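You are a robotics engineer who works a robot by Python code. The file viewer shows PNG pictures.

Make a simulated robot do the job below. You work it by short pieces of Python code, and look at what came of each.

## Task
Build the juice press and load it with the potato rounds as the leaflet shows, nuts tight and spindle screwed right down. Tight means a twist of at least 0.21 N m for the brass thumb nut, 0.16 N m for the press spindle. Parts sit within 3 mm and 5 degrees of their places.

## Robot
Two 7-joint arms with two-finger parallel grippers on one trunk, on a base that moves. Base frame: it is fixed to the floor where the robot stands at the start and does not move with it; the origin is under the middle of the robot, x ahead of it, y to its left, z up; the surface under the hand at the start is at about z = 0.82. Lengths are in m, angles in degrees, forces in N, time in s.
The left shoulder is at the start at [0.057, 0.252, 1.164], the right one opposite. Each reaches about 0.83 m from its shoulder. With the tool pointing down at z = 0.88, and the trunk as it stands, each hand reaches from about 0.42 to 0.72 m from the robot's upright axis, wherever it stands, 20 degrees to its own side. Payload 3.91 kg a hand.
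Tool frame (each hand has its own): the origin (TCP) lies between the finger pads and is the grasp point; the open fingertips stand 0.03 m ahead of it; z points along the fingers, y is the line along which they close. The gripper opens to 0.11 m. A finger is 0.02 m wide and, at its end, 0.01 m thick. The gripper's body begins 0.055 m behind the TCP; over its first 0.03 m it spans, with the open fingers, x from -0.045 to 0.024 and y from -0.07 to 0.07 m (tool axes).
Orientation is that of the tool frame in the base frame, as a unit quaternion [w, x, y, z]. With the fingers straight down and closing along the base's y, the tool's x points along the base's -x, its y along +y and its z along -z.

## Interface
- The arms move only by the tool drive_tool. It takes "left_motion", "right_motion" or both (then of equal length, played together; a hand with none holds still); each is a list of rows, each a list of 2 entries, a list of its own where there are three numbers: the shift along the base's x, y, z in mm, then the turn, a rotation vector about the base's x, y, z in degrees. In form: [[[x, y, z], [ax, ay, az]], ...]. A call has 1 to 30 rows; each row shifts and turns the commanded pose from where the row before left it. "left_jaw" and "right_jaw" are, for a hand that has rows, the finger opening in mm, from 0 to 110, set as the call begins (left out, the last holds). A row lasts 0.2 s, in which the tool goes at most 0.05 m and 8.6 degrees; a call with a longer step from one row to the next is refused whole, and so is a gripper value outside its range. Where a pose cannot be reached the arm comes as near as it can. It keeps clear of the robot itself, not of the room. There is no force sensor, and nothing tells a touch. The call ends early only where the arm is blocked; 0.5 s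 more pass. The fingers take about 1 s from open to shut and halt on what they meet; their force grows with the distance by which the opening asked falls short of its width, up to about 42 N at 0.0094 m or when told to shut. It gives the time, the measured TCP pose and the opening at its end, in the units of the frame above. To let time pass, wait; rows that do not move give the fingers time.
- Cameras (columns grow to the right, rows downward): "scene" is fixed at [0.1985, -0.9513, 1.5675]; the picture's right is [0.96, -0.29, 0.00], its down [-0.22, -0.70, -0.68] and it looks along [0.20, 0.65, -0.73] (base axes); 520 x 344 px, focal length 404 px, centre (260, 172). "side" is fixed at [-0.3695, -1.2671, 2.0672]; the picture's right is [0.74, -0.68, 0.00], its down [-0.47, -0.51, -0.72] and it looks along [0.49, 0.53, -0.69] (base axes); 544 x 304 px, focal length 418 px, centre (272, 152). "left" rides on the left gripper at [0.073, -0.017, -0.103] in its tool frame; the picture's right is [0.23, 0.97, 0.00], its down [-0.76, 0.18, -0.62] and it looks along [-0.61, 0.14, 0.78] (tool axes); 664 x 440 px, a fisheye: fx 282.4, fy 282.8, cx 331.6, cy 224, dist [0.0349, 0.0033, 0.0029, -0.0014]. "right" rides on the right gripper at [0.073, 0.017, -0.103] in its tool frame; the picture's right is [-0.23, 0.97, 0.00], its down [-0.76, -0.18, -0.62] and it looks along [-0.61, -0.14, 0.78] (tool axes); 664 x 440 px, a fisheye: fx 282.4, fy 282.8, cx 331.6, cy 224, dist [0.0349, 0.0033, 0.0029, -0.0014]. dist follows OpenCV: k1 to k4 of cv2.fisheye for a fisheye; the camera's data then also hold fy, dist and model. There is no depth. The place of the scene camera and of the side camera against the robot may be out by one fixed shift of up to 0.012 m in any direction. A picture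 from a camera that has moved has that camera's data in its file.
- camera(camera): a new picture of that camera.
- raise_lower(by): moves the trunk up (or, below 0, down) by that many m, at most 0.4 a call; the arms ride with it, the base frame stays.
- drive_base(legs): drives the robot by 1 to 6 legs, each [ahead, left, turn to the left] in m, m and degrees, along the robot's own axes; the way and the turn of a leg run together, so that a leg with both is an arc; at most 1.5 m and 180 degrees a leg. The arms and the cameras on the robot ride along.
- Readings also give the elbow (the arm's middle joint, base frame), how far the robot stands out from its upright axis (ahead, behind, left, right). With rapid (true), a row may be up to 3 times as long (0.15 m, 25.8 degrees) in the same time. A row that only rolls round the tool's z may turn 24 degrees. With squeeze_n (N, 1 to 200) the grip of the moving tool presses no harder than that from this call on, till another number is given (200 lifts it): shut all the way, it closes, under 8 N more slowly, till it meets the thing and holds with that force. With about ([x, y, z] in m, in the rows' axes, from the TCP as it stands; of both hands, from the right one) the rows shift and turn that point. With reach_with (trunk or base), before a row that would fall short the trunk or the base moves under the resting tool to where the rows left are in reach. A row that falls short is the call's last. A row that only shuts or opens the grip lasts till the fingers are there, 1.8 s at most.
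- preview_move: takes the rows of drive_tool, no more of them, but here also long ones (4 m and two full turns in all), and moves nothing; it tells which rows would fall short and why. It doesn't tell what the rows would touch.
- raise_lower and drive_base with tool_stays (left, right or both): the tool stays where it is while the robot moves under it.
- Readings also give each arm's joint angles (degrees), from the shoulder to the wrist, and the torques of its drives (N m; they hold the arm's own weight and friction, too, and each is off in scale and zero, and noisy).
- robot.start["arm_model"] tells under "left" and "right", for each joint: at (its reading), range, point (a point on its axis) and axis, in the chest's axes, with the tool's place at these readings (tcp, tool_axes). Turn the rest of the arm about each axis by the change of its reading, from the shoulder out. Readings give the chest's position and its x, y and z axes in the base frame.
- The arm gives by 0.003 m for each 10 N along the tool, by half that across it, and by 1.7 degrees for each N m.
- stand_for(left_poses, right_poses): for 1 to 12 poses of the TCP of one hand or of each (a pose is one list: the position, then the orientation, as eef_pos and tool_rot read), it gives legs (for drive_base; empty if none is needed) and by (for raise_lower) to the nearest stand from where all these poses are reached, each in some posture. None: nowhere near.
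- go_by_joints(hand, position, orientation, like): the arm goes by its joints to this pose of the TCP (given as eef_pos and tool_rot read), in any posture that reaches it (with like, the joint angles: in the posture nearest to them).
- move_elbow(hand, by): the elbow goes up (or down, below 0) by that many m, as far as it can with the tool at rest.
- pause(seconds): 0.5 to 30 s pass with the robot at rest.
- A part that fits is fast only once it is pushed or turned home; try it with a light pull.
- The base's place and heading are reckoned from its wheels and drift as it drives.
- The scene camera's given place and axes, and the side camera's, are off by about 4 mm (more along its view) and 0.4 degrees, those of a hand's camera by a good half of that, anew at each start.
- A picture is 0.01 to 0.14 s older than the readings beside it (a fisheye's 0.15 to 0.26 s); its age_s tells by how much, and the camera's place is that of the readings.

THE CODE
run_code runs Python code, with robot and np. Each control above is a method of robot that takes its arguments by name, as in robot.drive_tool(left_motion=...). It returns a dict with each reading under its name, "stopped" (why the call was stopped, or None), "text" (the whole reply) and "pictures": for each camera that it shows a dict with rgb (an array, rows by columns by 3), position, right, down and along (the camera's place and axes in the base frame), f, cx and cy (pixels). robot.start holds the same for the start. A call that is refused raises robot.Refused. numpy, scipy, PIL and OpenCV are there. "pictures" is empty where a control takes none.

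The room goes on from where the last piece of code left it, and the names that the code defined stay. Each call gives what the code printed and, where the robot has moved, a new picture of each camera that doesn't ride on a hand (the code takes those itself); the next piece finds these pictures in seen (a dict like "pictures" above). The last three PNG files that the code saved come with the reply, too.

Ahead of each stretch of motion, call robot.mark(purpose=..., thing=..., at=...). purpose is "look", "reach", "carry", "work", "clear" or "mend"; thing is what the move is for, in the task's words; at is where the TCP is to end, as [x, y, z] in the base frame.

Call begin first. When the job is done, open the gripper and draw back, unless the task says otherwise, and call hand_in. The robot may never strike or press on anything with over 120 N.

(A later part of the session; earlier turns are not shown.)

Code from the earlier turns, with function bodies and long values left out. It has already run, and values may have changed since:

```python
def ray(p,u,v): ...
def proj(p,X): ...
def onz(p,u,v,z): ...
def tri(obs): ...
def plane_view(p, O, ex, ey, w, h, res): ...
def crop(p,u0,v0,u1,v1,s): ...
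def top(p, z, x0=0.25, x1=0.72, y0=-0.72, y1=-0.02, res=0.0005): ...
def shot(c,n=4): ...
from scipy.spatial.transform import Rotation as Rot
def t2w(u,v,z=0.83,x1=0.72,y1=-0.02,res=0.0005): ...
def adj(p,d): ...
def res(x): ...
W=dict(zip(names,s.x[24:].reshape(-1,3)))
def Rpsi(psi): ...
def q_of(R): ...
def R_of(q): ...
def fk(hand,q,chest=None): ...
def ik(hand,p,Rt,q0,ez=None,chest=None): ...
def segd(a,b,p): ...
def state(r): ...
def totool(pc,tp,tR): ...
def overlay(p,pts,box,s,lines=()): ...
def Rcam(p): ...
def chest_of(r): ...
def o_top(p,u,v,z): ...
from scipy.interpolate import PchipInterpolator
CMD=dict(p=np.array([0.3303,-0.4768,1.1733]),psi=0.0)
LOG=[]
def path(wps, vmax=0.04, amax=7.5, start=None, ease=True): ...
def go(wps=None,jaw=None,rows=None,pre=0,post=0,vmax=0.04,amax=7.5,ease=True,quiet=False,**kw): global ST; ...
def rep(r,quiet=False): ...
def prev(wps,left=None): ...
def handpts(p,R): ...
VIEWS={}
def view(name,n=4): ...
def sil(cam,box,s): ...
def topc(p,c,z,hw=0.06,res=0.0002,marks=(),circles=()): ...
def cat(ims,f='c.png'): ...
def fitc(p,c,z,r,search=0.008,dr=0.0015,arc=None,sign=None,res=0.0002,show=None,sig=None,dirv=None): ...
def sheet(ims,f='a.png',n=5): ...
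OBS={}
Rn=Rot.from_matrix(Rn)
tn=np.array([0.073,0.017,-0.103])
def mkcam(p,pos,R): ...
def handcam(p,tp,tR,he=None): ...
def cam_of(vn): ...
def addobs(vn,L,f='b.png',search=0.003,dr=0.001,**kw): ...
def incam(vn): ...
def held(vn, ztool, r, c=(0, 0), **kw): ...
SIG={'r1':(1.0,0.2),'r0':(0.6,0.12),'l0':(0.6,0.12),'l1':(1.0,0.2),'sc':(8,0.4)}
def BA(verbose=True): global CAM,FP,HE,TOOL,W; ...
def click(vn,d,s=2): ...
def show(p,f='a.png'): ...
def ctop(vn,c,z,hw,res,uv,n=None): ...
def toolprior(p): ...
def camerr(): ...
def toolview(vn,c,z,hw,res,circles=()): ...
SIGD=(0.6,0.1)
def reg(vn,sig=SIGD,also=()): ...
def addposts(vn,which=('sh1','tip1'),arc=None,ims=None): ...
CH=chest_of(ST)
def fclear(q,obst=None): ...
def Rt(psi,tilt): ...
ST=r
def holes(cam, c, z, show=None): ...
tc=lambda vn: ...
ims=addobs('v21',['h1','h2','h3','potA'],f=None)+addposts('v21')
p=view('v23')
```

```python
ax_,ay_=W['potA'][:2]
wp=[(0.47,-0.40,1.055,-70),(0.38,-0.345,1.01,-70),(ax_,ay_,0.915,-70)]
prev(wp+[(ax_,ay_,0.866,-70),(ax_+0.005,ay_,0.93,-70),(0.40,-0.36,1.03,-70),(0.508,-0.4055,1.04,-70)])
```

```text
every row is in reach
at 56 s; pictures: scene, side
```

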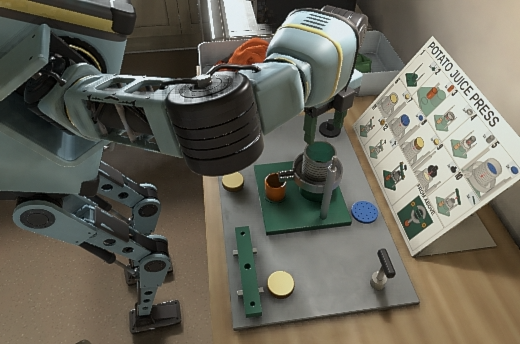

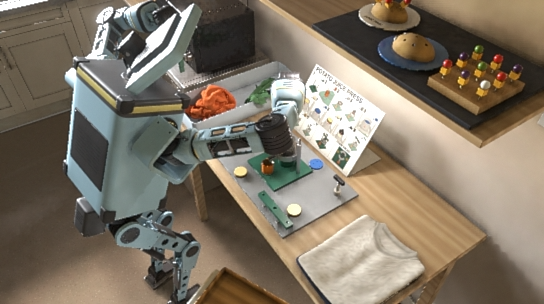

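```python
robot.mark(purpose="reach",thing="potato round",at=[ax_,ay_,0.866])
r=go(wp,post=2)
p=view('v24');show(p)
ims=addobs('v24',['potA'],f='b.png')
print(W['potA']-toolprior(p)[0],camerr())
```

```text
t 58.4 cmd [ 0.3353 -0.3184  0.915 ] -70.0 err mm [-0.9 -0.6  0.3] deg [-0.   0.2 -0. ] open 0.0681 
  q [131.1, 55.4, -123.4, 140.1, -98.3, 70.3, -26.6] tq [11.36, -2.53, 5.99, 1.12, -0.34, -0.36, -0.04] elb [0.271, -0.6049, 1.212] chest [0.0481, -0.0893, 1.1738]
potA [ 0.3352 -0.3179  0.8463] [-0.1  0.5] 25.28
[ 0.001   0.0001 -0.0684] (array([-1.5,  0. , -0.6]), array([-0.08,  0.08, -0.12]))
at 58 s; pictures: scene, side, a.png, b.png
```

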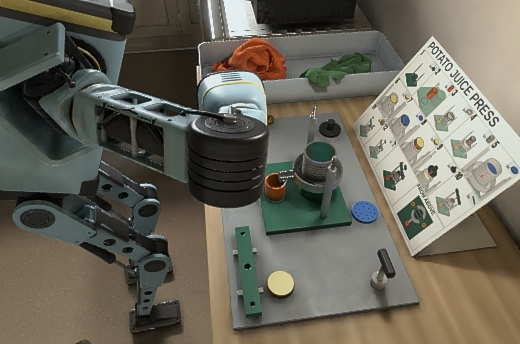

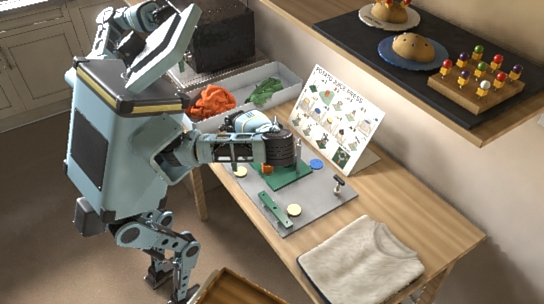

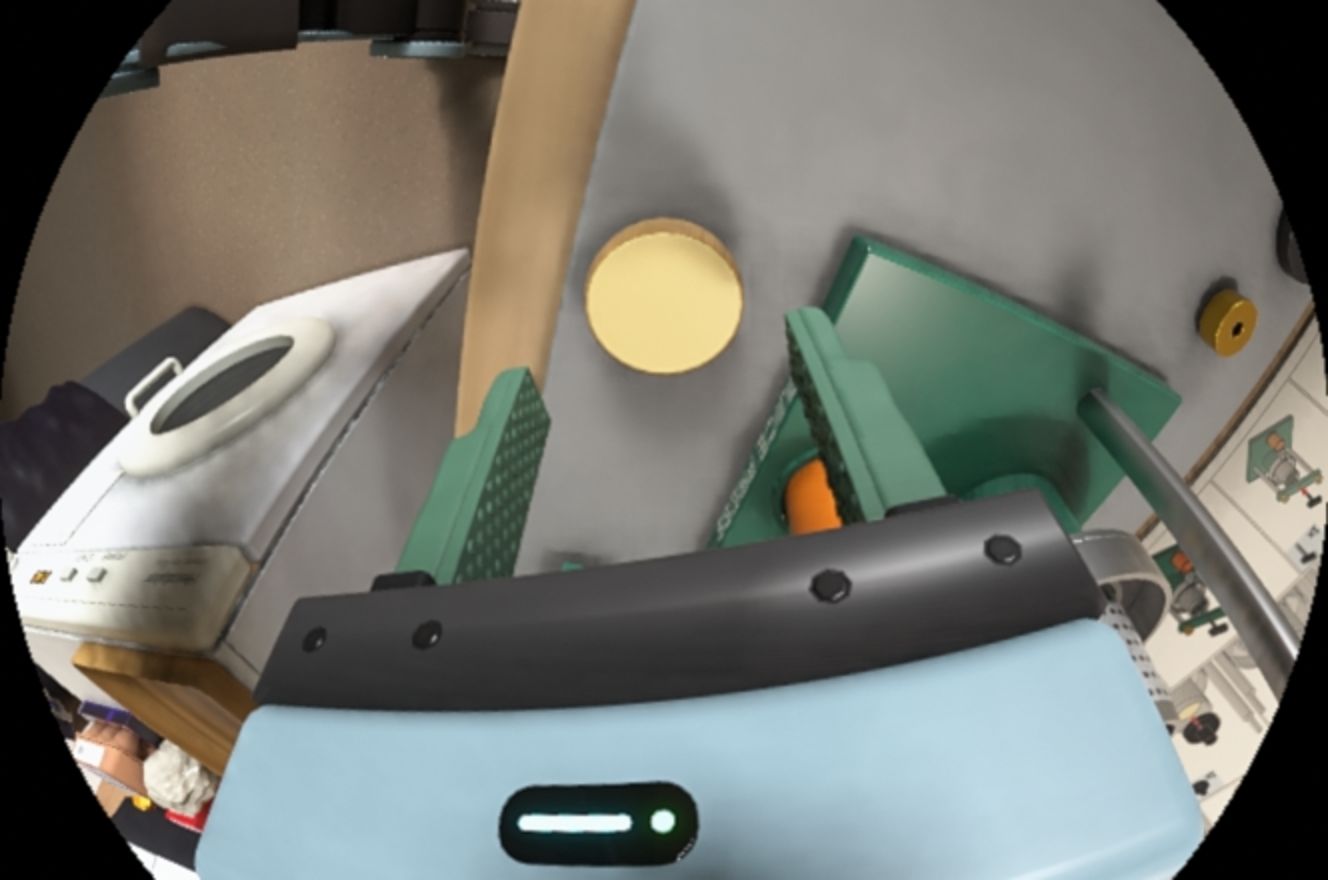

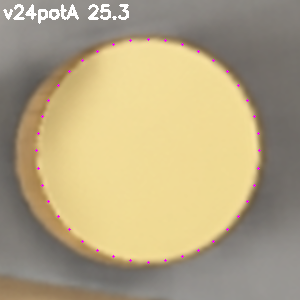

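```python
SIG['v24']=SIGD
go([(0.3361,-0.3179,0.8675,-70)],vmax=0.025)
go(rows=[[[0,0,0],[0,0,0]]],jaw=48,post=1)
p=view('v25');print(camerr());show(p)
ims=[]
for z in(0.019,0.021):
    c,rr,im=held('v25',z,0.0253,search=0.002,dr=0.001);print(z,c,rr);ims.append(im)
sheet(ims,'b.png',2)
```

```text
t 59.5 cmd [ 0.3361 -0.3179  0.8675] -70.0 err mm [-1.1  0.4  0.8] deg [-0.   0.2 -0. ] open 0.0681 
  q [124.5, 53.8, -124.9, 137.7, -106.3, 67.8, -24.6] tq [12.4, -1.59, 5.71, 1.78, -0.35, -0.29, -0.05] elb [0.2831, -0.5949, 1.1826] chest [0.0494, -0.0888, 1.1699]
t 60.5 cmd [ 0.3361 -0.3179  0.8675] -70.0 err mm [-1.   0.4  1. ] deg [ 0.1  0.1 -0. ] open 0.0523 
  q [124.5, 53.8, -124.9, 137.8, -106.3, 67.8, -24.6] tq [12.05, -1.38, 5.61, 1.55, -0.23, -0.29, -0.1] elb [0.2831, -0.5949, 1.1826] chest [0.0495, -0.0888, 1.1699]
(array([-1.5,  0.1,  0.7]), array([-0.11,  0.11, -0.08]))
0.019 [0.0007 0.0003] 0.02475034112431016
0.021 [-0.0005  0.0001] 0.025156482974479175
at 61 s; pictures: scene, side, a.png, b.png
```

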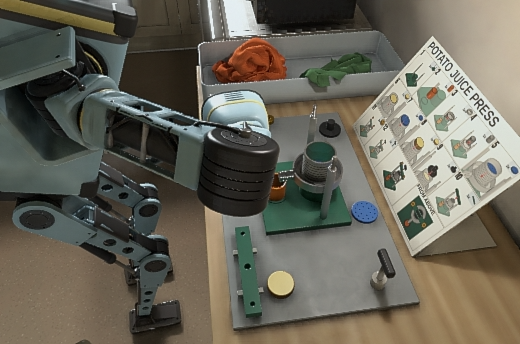

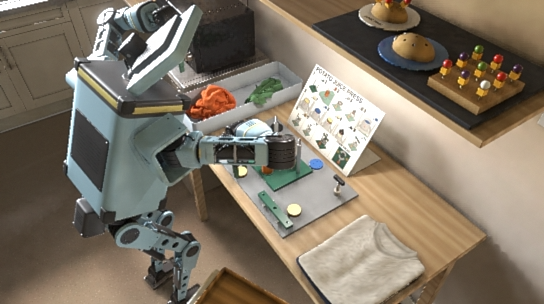

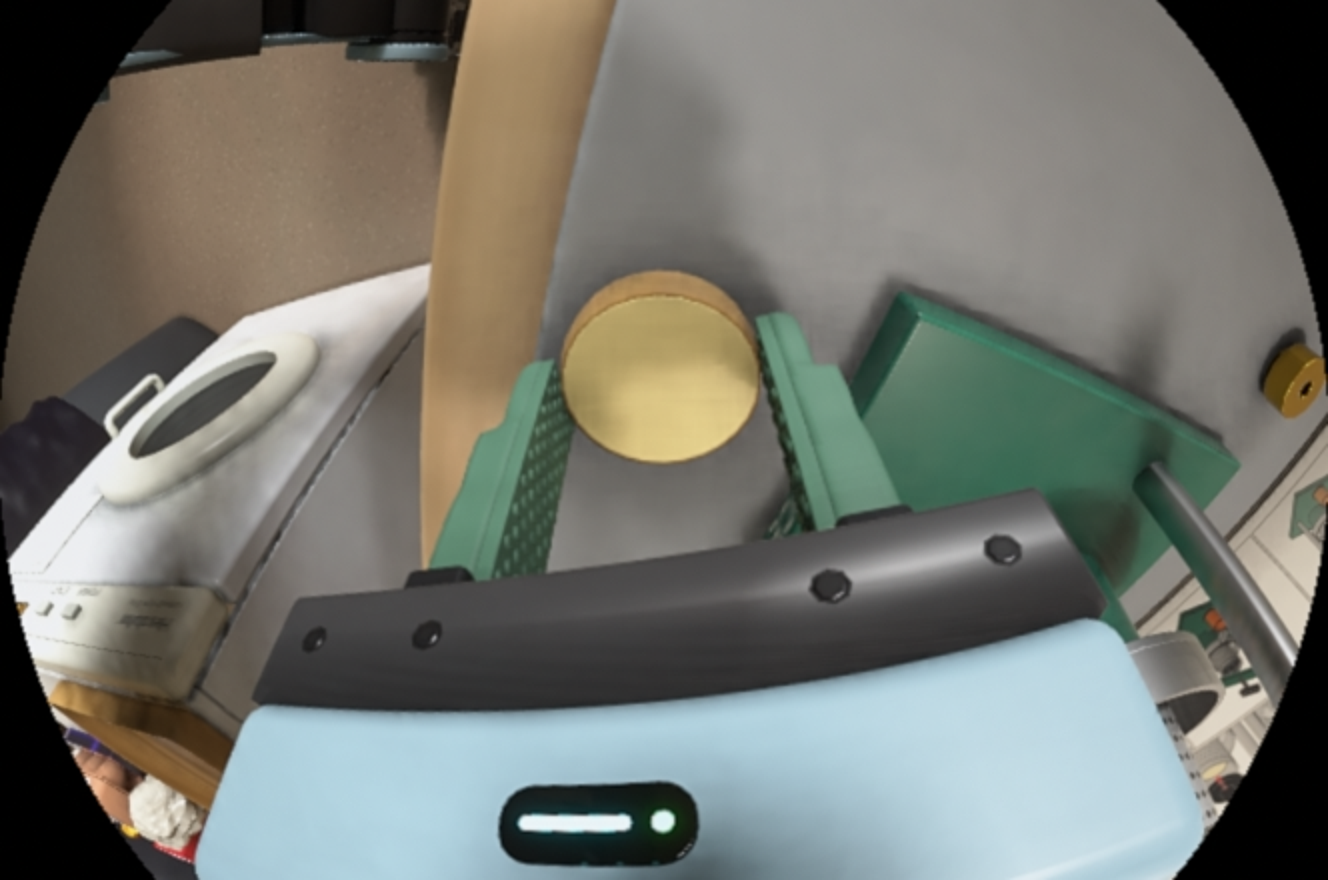

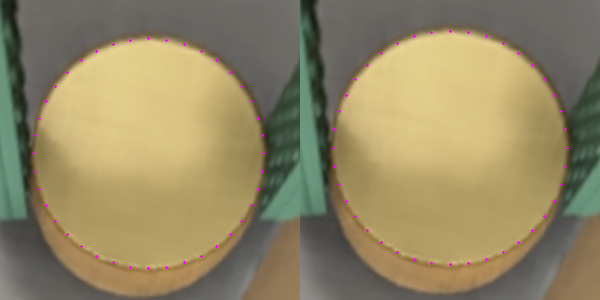

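```python
robot.mark(purpose="carry",thing="potato round",at=[0.5076,-0.405,1.003])
rows=path([(0.338,-0.319,0.92,-70),(0.39,-0.355,1.02,-70),(0.47,-0.398,1.045,-70),(0.5076,-0.4048,1.035,-70)])
rows+=path([(0.5076,-0.4048,1.003,-70)],vmax=0.015,start=(0.5076,-0.4048,1.035,-70))
r=go(rows=rows,post=2)
p=view('v26');show(p)
ims=addobs('v26',['h1','h2','h3'],f=None)+addposts('v26')
reg('v26')
c,rr,im=held('v26',0.0215,0.0253,search=0.002,dr=0.001);print(c,rr);ims.append(im)
tp,tR=TOOL['v26'];print('potato',tp+tR.apply([c[0],c[1],0.03]),W['mouth'])
sheet(ims,'b.png',6)
```

```text
t 63.6 cmd [ 0.5076 -0.4048  1.003 ] -70.0 err mm [-0.9 -0.6  0.8] deg [-0.   0.2  0. ] open 0.0523 
  q [136.5, 55.0, -114.0, 103.1, -78.9, 82.0, -65.3] tq [15.89, -3.08, 7.99, -1.78, -0.2, -0.14, -0.11] elb [0.268, -0.5964, 1.2291] chest [0.0494, -0.0888, 1.1704]
h1 [ 0.3144 -0.4786  0.8556] [-0.6 -0.4] 4.04
h2 [ 0.3021 -0.5558  0.8557] [-0.4 -0.4] 5.54
h3 [ 0.2893 -0.6327  0.8557] [-0.7 -0.7] 4.0
sh1 [ 0.522  -0.3294  1.003 ] [0.5 0. ] 7.82
tip1 [ 0.5219 -0.3297  1.0351] [0.6 0. ] 3.06
HE [ 1.7   1.32  0.56 -0.04  0.01 -0.04] +- [0.41 0.27 1.32 0.08 0.08 0.07] finger [ 9.6 28.9  0.6] [0.1 1.4 0.2] base [0.26 0.09 0.02] cost 86.5 189
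v26 [-0.25 -0.01 -0.4   0.01 -0.05  0.03] rms 0.07 []
v26 tool-cmd [-0.5 -0.4 -0.2] [-0.07  0.15 -0.01]
[-0.001  -0.0001] 0.025271936707099565
potato [ 0.5073 -0.4062  0.9728] [ 0.5079 -0.406   0.9729]
at 64 s; pictures: scene, side, a.png, b.png
```

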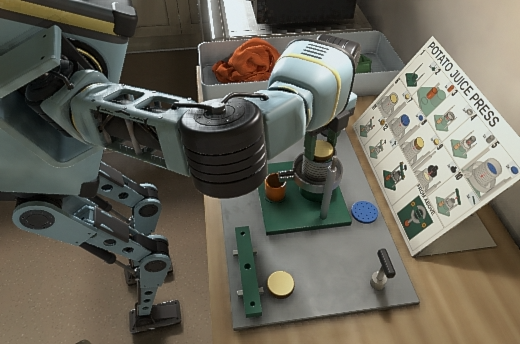

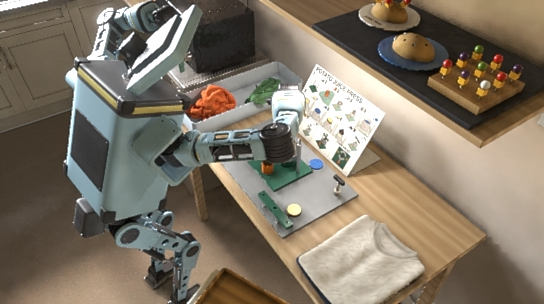

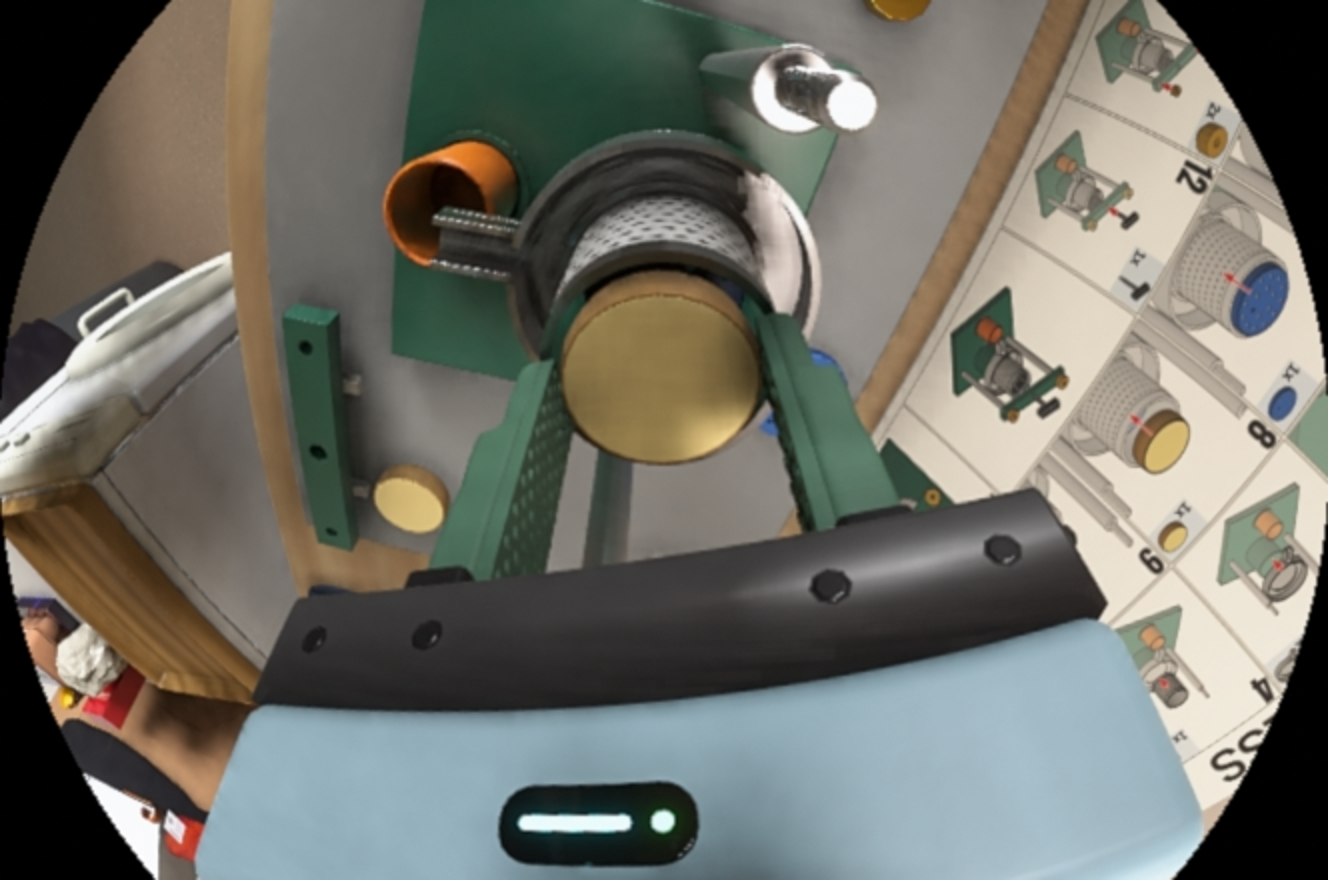

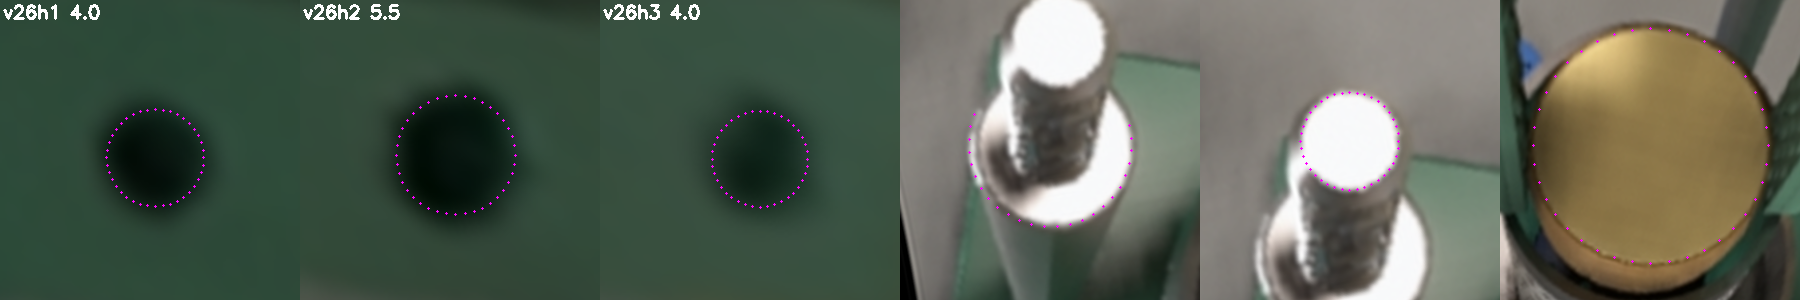

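```python
robot.mark(purpose="clear",thing="potato round",at=[0.5076,-0.4048,1.05])
go([(0.5076,-0.4048,1.05,-70)],jaw=72,pre=3,post=2,vmax=0.03)
p=view('v27');show(p)
ims=addobs('v27',['h1','h2','h3'],f=None)+addposts('v27')
reg('v27')
X,rr=fitc(CAM['v27'],W['mouth'],0.9315,0.0253,search=0.005,dr=0.0005,arc=[(-170,20)],show=ims);print(X,rr)
X,rr=fitc(CAM['v27'],W['mouth'],0.973,0.0307,search=0.002,dr=0.0005,show=ims);print(X,rr)
sheet(ims,'b.png',4)
cat([topc(CAM['v27'],W['mouth'],0.9315,0.05,res=0.00015,circles=[(*W['mouth'][:2],0.0253)])],'c.png')
```

```text
t 65.6 cmd [ 0.5076 -0.4048  1.05  ] -70.0 err mm [-0.9 -1.   0.1] deg [-0.   0.2 -0. ] open 0.0727 
  q [141.7, 54.3, -112.9, 101.6, -74.7, 86.8, -66.3] tq [14.95, -4.17, 7.76, -2.28, -0.28, -0.28, -0.09] elb [0.2652, -0.597, 1.2502] chest [0.0495, -0.0888, 1.1699]
h1 [ 0.3151 -0.4789  0.8555] [ 0.2 -0.7] 4.13
h2 [ 0.303  -0.5552  0.8556] [0.5 0.1] 5.85
h3 [ 0.2901 -0.6315  0.8557] [0.2 0.5] 3.76
sh1 [ 0.5212 -0.33    1.0031] [-0.4 -0.6] 7.76
tip1 [ 0.5208 -0.3304  1.0352] [-0.5 -0.7] 3.13
HE [ 1.7   1.32  0.55 -0.04  0.01 -0.04] +- [0.41 0.27 1.32 0.08 0.07 0.07] finger [ 9.6 28.9  0.6] [0.1 1.4 0.2] base [0.27 0.03 0.02] cost 88.6 194
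v27 [ 0.3   0.59  0.37 -0.02  0.04 -0.01] rms 0.17 []
v27 tool-cmd [-0.3 -0.4  0.3] [-0.11  0.09 -0.04]
[ 0.5071 -0.405   0.9315] 0.025538919253357533
[ 0.5077 -0.4063  0.973 ] 0.030634451770019965
at 66 s; pictures: scene, side, a.png, b.png, c.png
```

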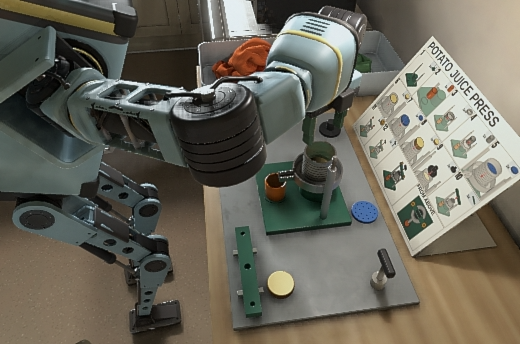

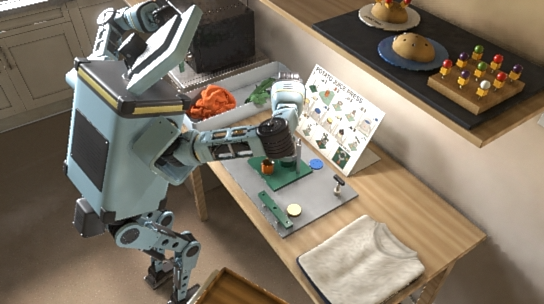

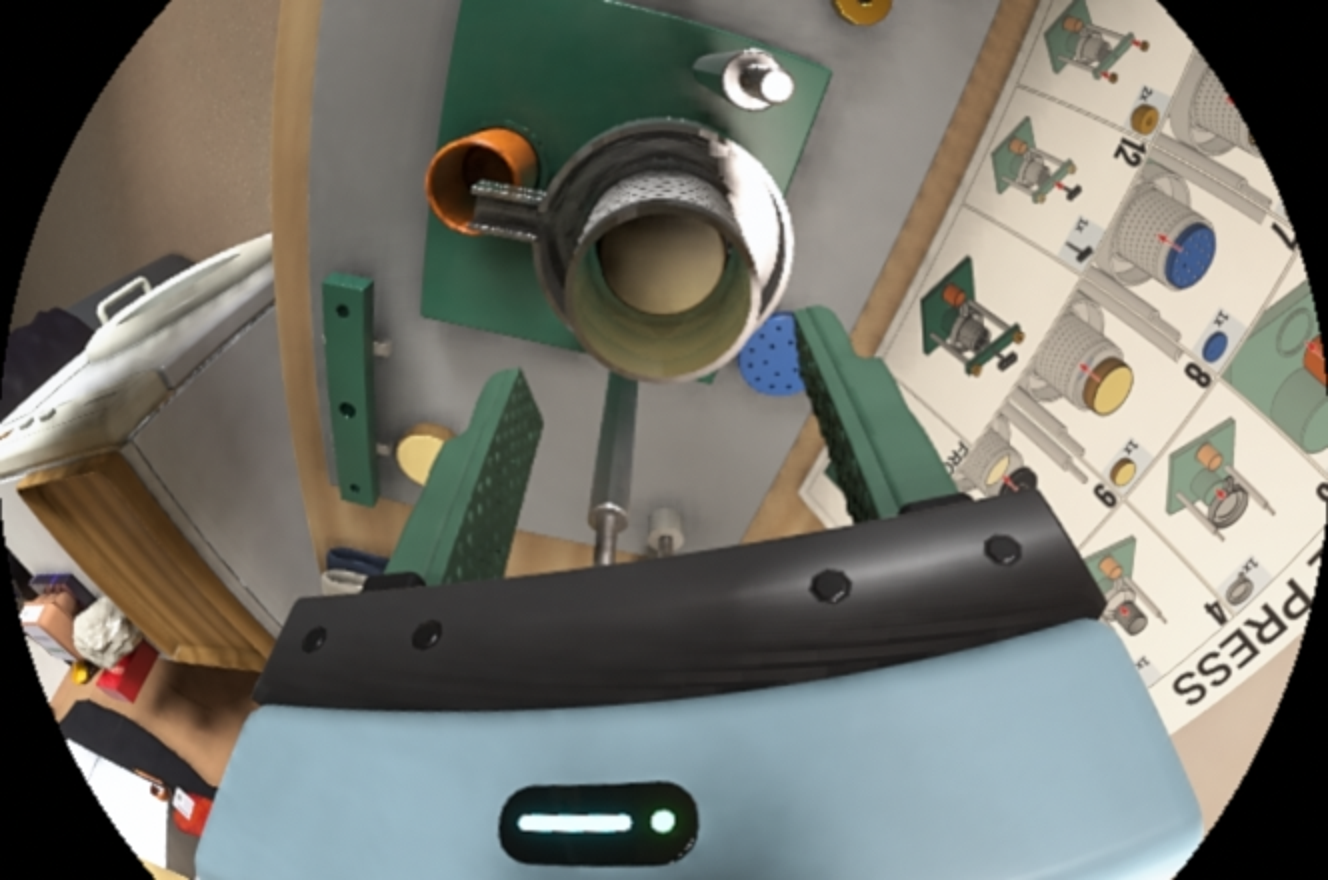

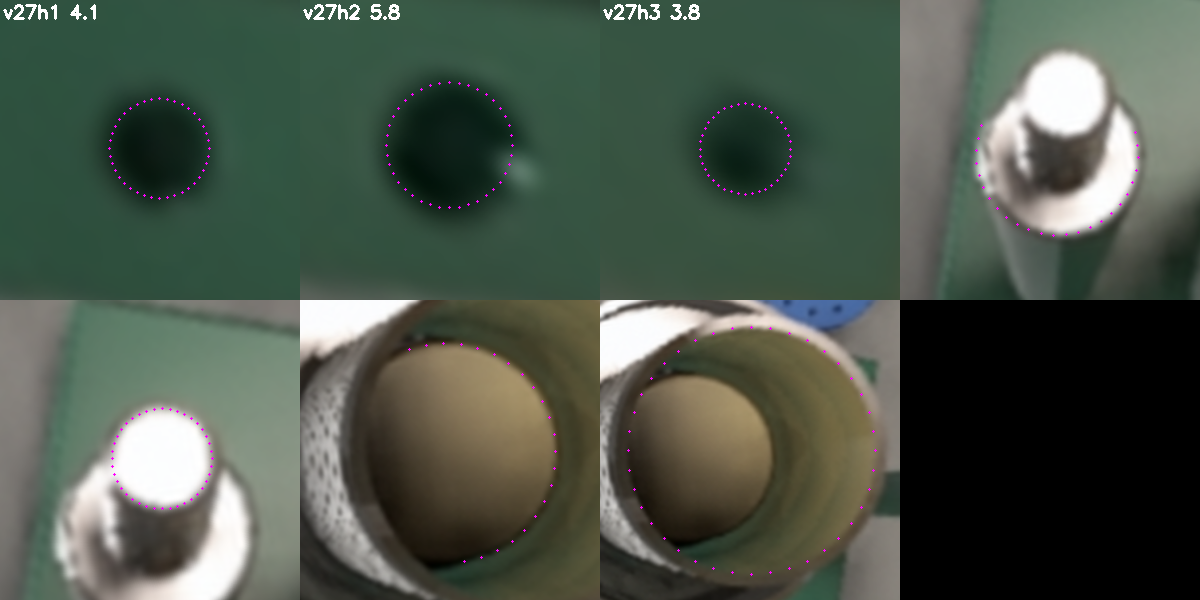

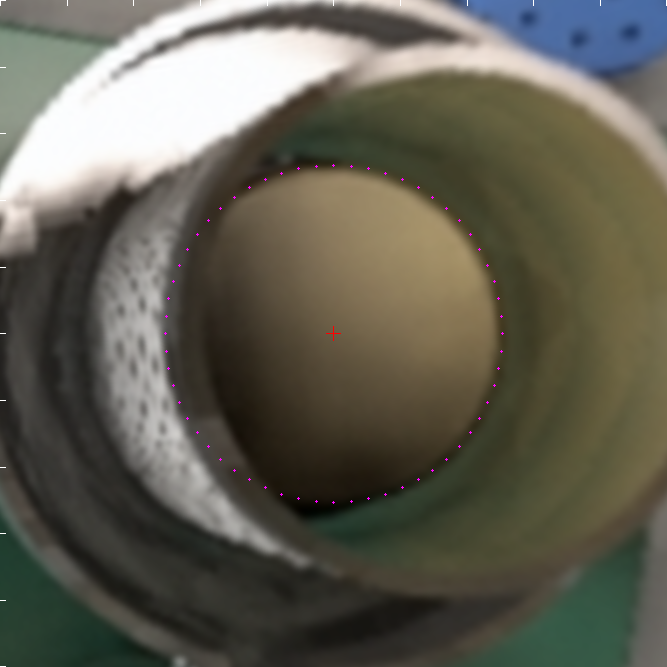

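```python
CMD['tilt']=0.0
def Rc(): return Rt(CMD['psi'],CMD['tilt'])
def path(wps,vmax=0.04,amax=7.5,start=None,ease=True):
    s=np.r_[CMD['p'],CMD['psi'],CMD['tilt']] if start is None else np.r_[start,[0]*(5-len(start))]
    Wp=np.array([s]+[np.r_[w,[0]*(5-len(w))] for w in wps],float)
    def dist(Q):
        D=np.diff(Q,axis=0);return np.maximum(np.linalg.norm(D[:,:3],axis=1)/vmax,np.hypot(D[:,3],D[:,4])/amax)
    t=np.r_[0,np.cumsum(np.maximum(dist(Wp),1e-6))]
    f=PchipInterpolator(t,Wp,axis=0)
    tt=np.linspace(0,t[-1],400);sl=np.r_[0,np.cumsum(dist(f(tt)))]
    n=max(1,int(np.ceil(sl[-1]+(1.2 if ease and sl[-1]>1 else 0))))
    w=np.ones(n)
    if ease and n>=3: w[0]=0.55;w[-1]=0.3;w[-2]=0.8 if n>3 else 1
    while (w/w.sum()*sl[-1]).max()>1.1: w=np.insert(w,1,1)
    c=np.r_[0,np.cumsum(w)]/w.sum()*sl[-1]
    Q=f(np.interp(c,sl,tt));Q[0]=Wp[0];Q[-1]=Wp[-1]
    return [Row([((b-a)[:3]*1000).tolist(),np.degrees((Rt(b[3],b[4])*Rt(a[3],a[4]).inv()).as_rotvec()).tolist()],b[3]-a[3],b[4]-a[4]) for a,b in zip(Q[:-1],Q[1:])]
class Row(list):
    def __init__(s,l,dpsi,dtilt): super().__init__(l);s.dpsi=dpsi;s.dtilt=dtilt
def go(wps=None,jaw=None,rows=None,pre=0,post=0,vmax=0.04,amax=7.5,ease=True,quiet=False,**kw):
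    global ST
    if rows is None: rows=path(wps,vmax,amax,ease=ease)
    Z=[[0,0,0],[0,0,0]]
    rows=[Z]*pre+rows+[Z]*post
    for i in range(0,len(rows),30):
        a=dict(right_motion=[list(x) for x in rows[i:i+30]],**kw)
        if jaw is not None and i==0: a['right_jaw']=jaw
        r=robot.drive_tool(**a);ST=r
        for x in rows[i:i+30]:
            CMD['p']=CMD['p']+np.array(x[0])/1000
            CMD['psi']+=getattr(x,'dpsi',x[1][2]);CMD['tilt']+=getattr(x,'dtilt',0)
        if r['stopped']: print('STOPPED',r['stopped'],r['text']);break
    rep(r,quiet)
    return r
def rep(r,quiet=False):
    p,R=state(r);e=np.degrees((R*Rc().inv()).as_rotvec())
    LOG.append((CMD['p'].copy(),CMD['psi'],p,e,r))
    if not quiet: print('t',r['clock'],'cmd',CMD['p'],round(CMD['psi'],1),round(CMD['tilt'],1),'err mm',np.round((p-CMD['p'])*1000,1),'deg',np.round(e,1),'open',r['right_opening'],'\n  q',r['right_joint angles'],'tq',r['right_joint torques'],'elb',r['right_elbow'],'chest z',r['chest position'][2])
def view(name,n=4):
    p=shot('right',n);p['cmd']=(CMD['p'].copy(),CMD['psi']);p['cmdR']=Rc();p['meas']=state(ST);VIEWS[name]=p;return p
def reg(vn,sig=SIGD,also=()):
    SIG[vn]=sig;BA([vn]+list(also));print(vn,'tool-cmd',np.round((TOOL[vn][0]-VIEWS[vn]['cmd'][0])*1000,1),np.round(np.degrees((TOOL[vn][1]*VIEWS[vn]['cmdR'].inv()).as_rotvec()),2))
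def camerr():
    q=robot.camera(camera='right')['pictures']['right'];R=Rcam(q)*Rn.inv();pt=q['position']-R.apply(tn)
    return np.round((pt-CMD['p'])*1000,1),np.round(np.degrees((R*Rc().inv()).as_rotvec()),2)
def tipw(tip,psi,tilt): return (*(np.array(tip)-Rt(psi,tilt).apply([0,0,0.029])),psi,tilt)
dx,dy=W['discB'][:2]
gB=tipw([dx,dy,0.8325],-215,-9);pB=(gB[0],gB[1],0.945,-215,-9);print(gB)
wp=[(0.52,-0.415,1.075,-105,0),(0.575,-0.47,1.07,-170,-4),(gB[0],gB[1],1.01,-205,-8),pB]
rows=path(wp);print(len(rows))
print(robot.preview_move(right_motion=[list(x) for x in rows]+[[[0,0,(gB[2]-0.945)*1000],[0,0,0]]])['text'])
```

```text
(np.float64(0.5996409120897105), np.float64(-0.4953224748734653), np.float64(0.861142961877259), -215, -9)
21
every row is in reach
at 66 s; pictures: scene, side
```

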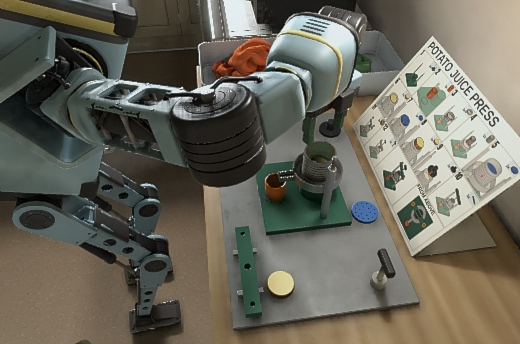

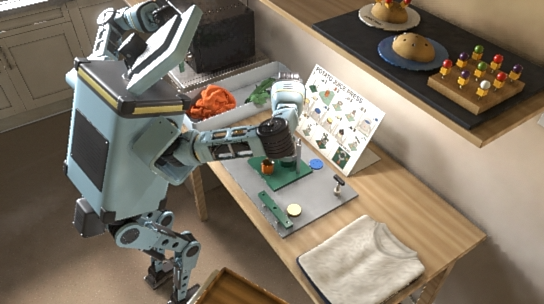

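```python
robot.mark(purpose="reach",thing="blue disc",at=[float(v) for v in gB[:3]])
r=go(rows=rows,jaw=74);print(fclear(r['right_joint angles']))
r=robot.move_elbow(hand='right',by=0.045);ST=r;print(r['stopped']);rep(r);print(fclear(r['right_joint angles']))
p=view('v28');show(p)
ims=[];print(holes(cam_of('v28'),W['discB'],W['discB'][2],ims),W['discB']);sheet(ims,'b.png',1)
```

```text
t 70.3 cmd [ 0.5996 -0.4953  0.945 ] -215.0 -9.0 err mm [-0.9 -0.4 -0.6] deg [ 0.3 -0.1 -0.2] open 0.0744 
  q [126.5, 43.0, -122.1, 60.9, -63.1, 80.5, 46.0] tq [19.75, -1.96, 5.89, -2.36, -0.26, -0.23, -0.04] elb [0.3231, -0.5512, 1.2049] chest z 1.1717
[169, 75]
None
t 71.8 cmd [ 0.5996 -0.4953  0.945 ] -215.0 -9.0 err mm [-0.6 -0.3 -0.4] deg [ 0.3 -0.1 -0. ] open 0.0744 
  q [130.1, 41.1, -130.2, 60.9, -57.2, 77.6, 44.2] tq [18.86, -2.45, 5.77, -3.28, -0.19, -0.11, -0.09] elb [0.3301, -0.5437, 1.2196] chest z 1.1716
[170, 79]
(array([ 595.6459, -491.4966,   22.141 ,   12.0487]), 18, np.float64(0.04)) [ 0.5959 -0.4927  0.8384]
at 72 s; pictures: scene, side, a.png, b.png
```

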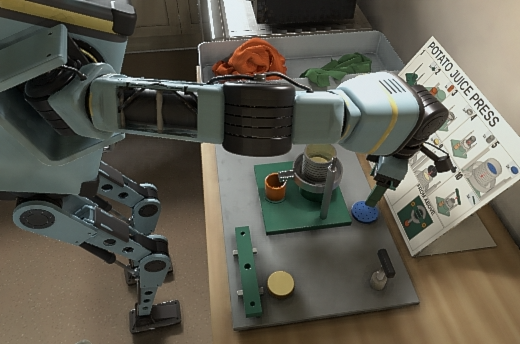

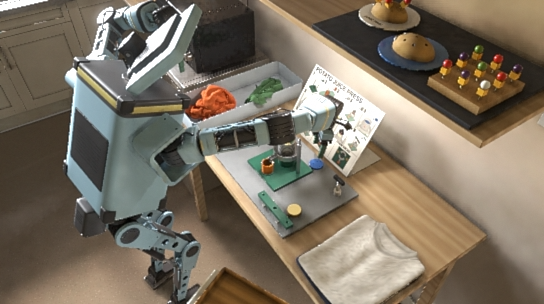

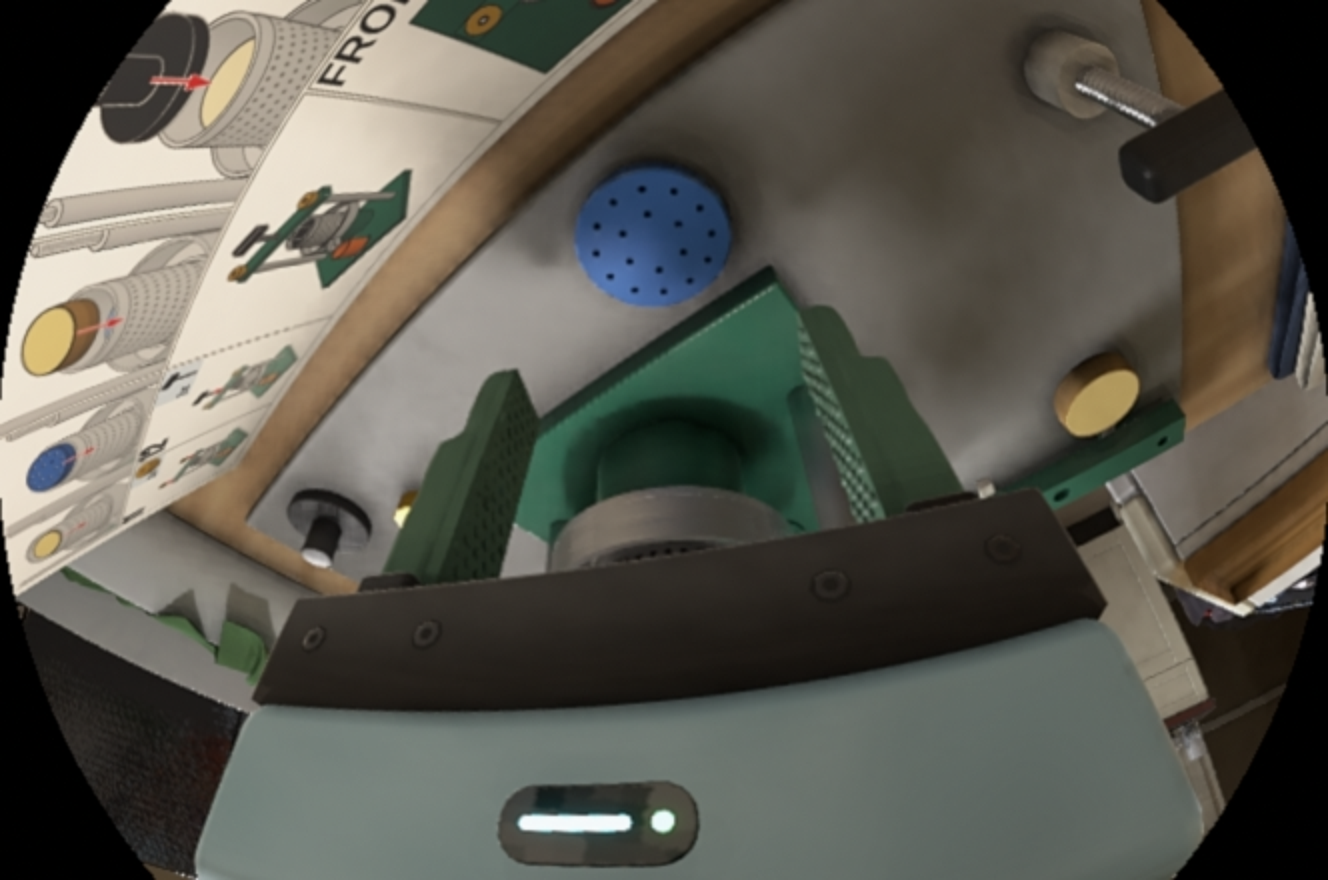

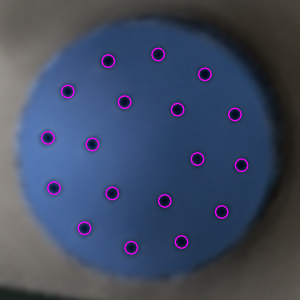

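```python
OBS['v28','discB']=proj(cam_of('v28'),np.array([0.5956459,-0.4914966,W['discB'][2]]))
ims=addobs('v28',['potB','h3','h2'],f='b.png')
click('v28',dict(bFR=(778,283),matFL=(246,524)))
reg('v28');print(W['discB'])
x,n,e=holes(CAM['v28'],W['discB'],0.8393);print(x)
off=TOOL['v28'][0]-CMD['p']
gB=tipw([x[0]/1000-off[0],x[1]/1000-off[1],0.833],-215,-9);print(gB)
q,e,el=ik('right',np.array(gB[:3]),Rc(),np.array(ST['right_joint angles']),1.17,CH);print(np.round(q),fclear(q))
r=go([(gB[0],gB[1],0.89,-215,-9),gB],vmax=0.025);print(fclear(r['right_joint angles']),camerr())
```

```text
potB [ 0.3559 -0.6034  0.8465] [0.5 0.6] 25.88
h3 [ 0.2915 -0.6313  0.8556] [1.6 0.7] 3.5
h2 [ 0.3042 -0.5541  0.8556] [1.7 1.2] 5.28
HE [ 1.95  1.22  0.23 -0.09 -0.02 -0.06] +- [0.36 0.23 1.27 0.06 0.07 0.07] finger [ 9.6 28.8  0.7] [0.1 1.4 0.2] base [ 0.19 -0.02  0.02] cost 94.1 200
v28 [ 0.16 -0.27 -0.07 -0.03  0.05 -0.  ] rms 0.4 [('bFR', [-1.3, -0.0])]
v28 tool-cmd [ 0.2 -0.2 -0.8] [ 0.16 -0.02 -0.03]
[ 0.596  -0.4923  0.8391]
[ 596.061  -492.2186   22.0668   12.0289]
(np.float64(0.599585398410985), np.float64(-0.4946117250976919), np.float64(0.861642961877259), -215, -9)
[ 120.   39. -128.   56.  -59.   71.   42.] [140, 21]
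t 73.0 cmd [ 0.5996 -0.4946  0.8616] -215.0 -9.0 err mm [-0.2 -0.1  2.2] deg [ 0.3 -0.1 -0.2] open 0.0744 
  q [116.6, 40.4, -121.8, 56.0, -63.4, 73.1, 43.5] tq [18.28, -1.03, 5.18, -2.77, -0.24, -0.38, -0.17] elb [0.3384, -0.5387, 1.1623] chest z 1.1739
[140, 17] (array([-0.8, -0.8, -0.2]), array([ 0.24, -0.04,  0.03]))
at 73 s; pictures: scene, side, b.png
```

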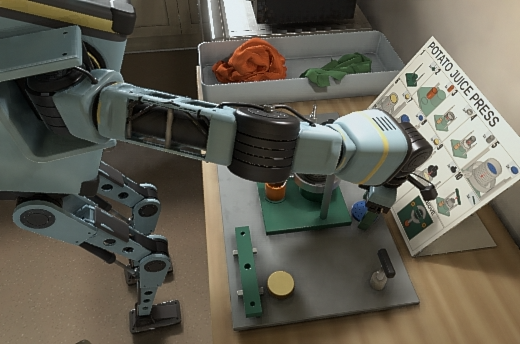

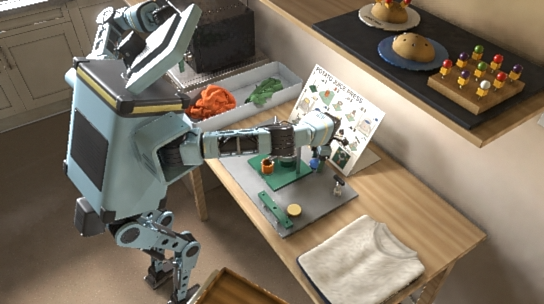

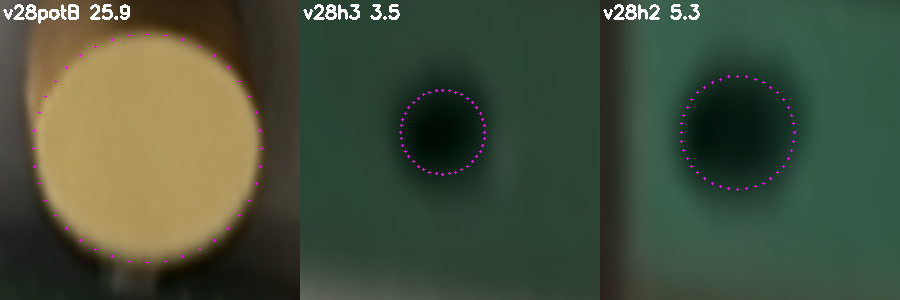

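```python
go(rows=[[[0,0,0],[0,0,0]]],jaw=52,post=1)
p=view('v29');print(camerr());show(p)
def tcl(vn): # hand camera in a level frame at the TCP with the tool's heading taken out
    return handcam(VIEWS[vn],np.zeros(3),Rpsi(0)*Rot.from_euler('y',VIEWS[vn].get('tilt',CMD['tilt']),degrees=True))
def discpose(vn,c=(0,0),z=-0.021):
    for _ in range(3):
        x,n,e=holes(tcl(vn),c,z);h=tcl(vn)['position'][2]-z
        k=22.0/x[2];P_=tcl(vn)['position'];X=P_+k*(np.array([x[0]/1000,x[1]/1000,z])-P_);c=X[:2];z=X[2]
    return X,n,e
print(discpose('v29',(0.0045,0)))
```

```text
t 73.8 cmd [ 0.5996 -0.4946  0.8616] -215.0 -9.0 err mm [-0.4 -0.6  2.1] deg [ 0.  -0.1 -0. ] open 0.0566 
  q [116.7, 40.4, -121.9, 56.0, -63.5, 73.1, 43.5] tq [17.78, -1.23, 5.24, -2.14, -0.07, -0.3, -0.13] elb [0.3384, -0.5387, 1.1623] chest z 1.1739
(array([-1. , -0.3,  0.7]), array([ 0.12,  0.06, -0.  ]))
(array([ 0.0049, -0.    , -0.0216]), 18, np.float64(0.07))
at 74 s; pictures: scene, side, a.png
```

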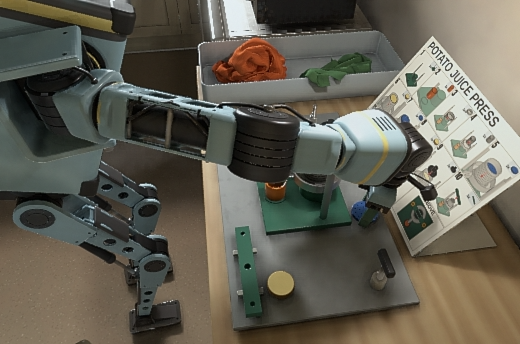

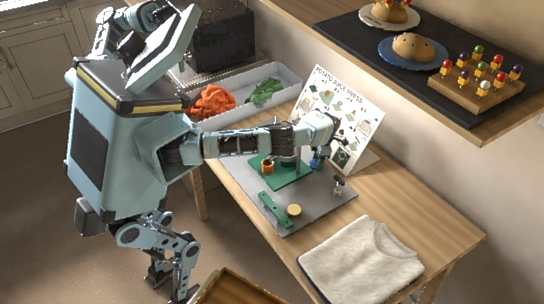

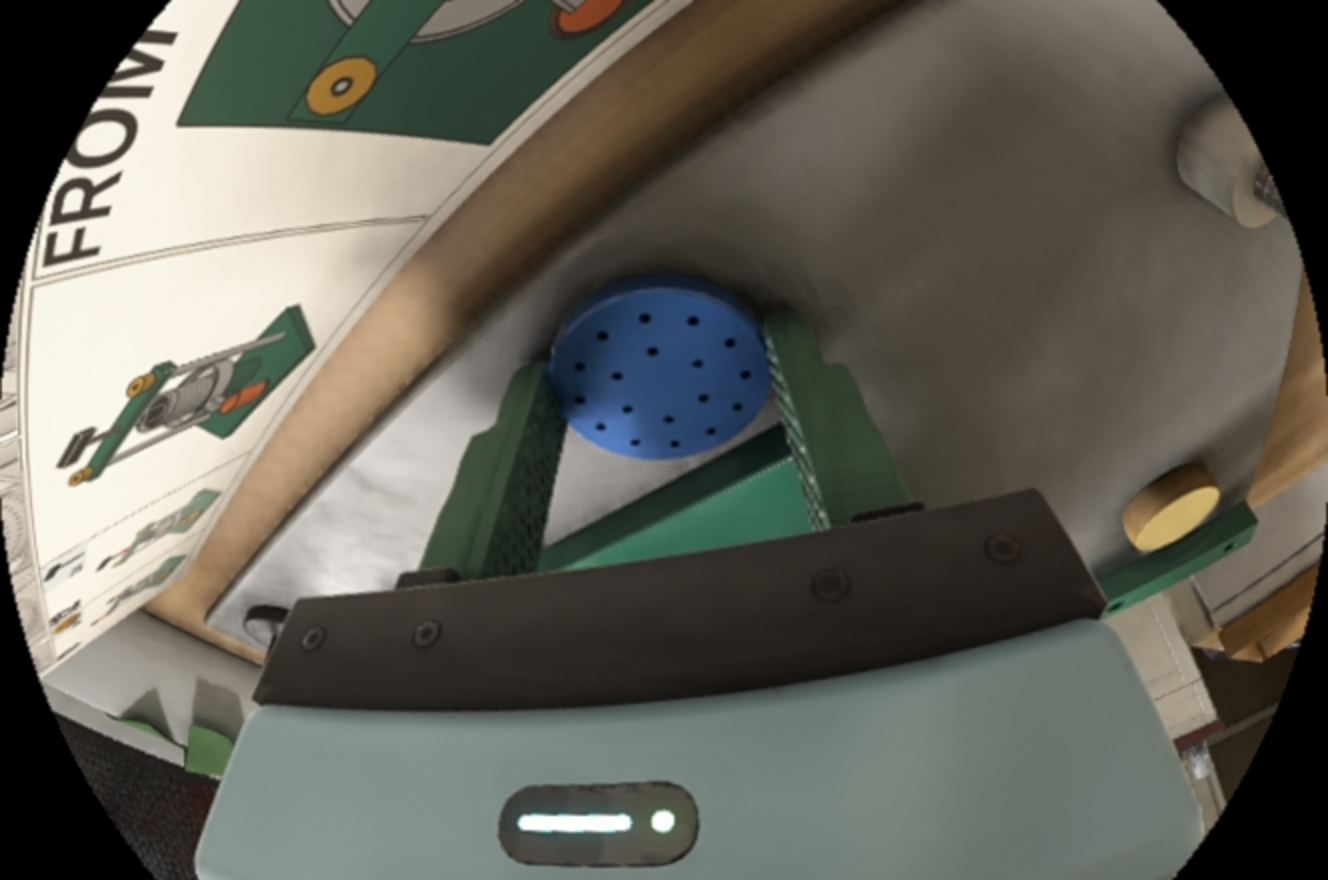

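```python
robot.mark(purpose="carry",thing="blue disc",at=[0.5119,-0.4088,1.0045])
T=(-215,-9)
r=go([(0.5996,-0.4946,0.96,*T),(0.587,-0.482,1.06,*T),(0.547,-0.443,1.082,*T),(0.513,-0.41,1.06,*T),(0.5119,-0.4085,1.022,*T)],post=2)
p=view('v30');show(p)
print(discpose('v30',(0.0049,0)))
W['sh2']=np.array([0.4967,-0.4835,1.003]);W['tip2']=np.array([0.4967,-0.4835,1.035])
ims=addposts('v30',('sh2','tip2'))+addobs('v30',['potB','h1','h2','h3'],f=None)
sheet(ims,'b.png',6)
```

```text
t 76.5 cmd [ 0.5119 -0.4085  1.022 ] -215.0 -9.0 err mm [-0.6 -1.1  1.2] deg [ 0.  -0.1 -0. ] open 0.0567 
  q [141.6, 51.4, -121.3, 94.4, -65.2, 82.9, 70.6] tq [16.53, -4.69, 7.69, -2.22, -0.2, -0.17, -0.09] elb [0.275, -0.587, 1.2564] chest z 1.1718
(array([ 0.0048, -0.0001, -0.0215]), 18, np.float64(0.07))
sh2 [ 0.4946 -0.4835  1.003 ] [-2.1  0. ] 7.7
tip2 [ 0.4948 -0.4832  1.035 ] [-1.9  0.3] 2.99
potB [ 0.3537 -0.6045  0.8467] [-1.8 -0.5] 25.81
h1 [ 0.3136 -0.4781  0.8557] [-1.4  0.1] 3.7
h2 [ 0.301  -0.5556  0.8558] [-1.5 -0.4] 5.6
h3 [ 0.2881 -0.6329  0.8558] [-1.9 -1. ] 3.71
at 77 s; pictures: scene, side, a.png, b.png
```

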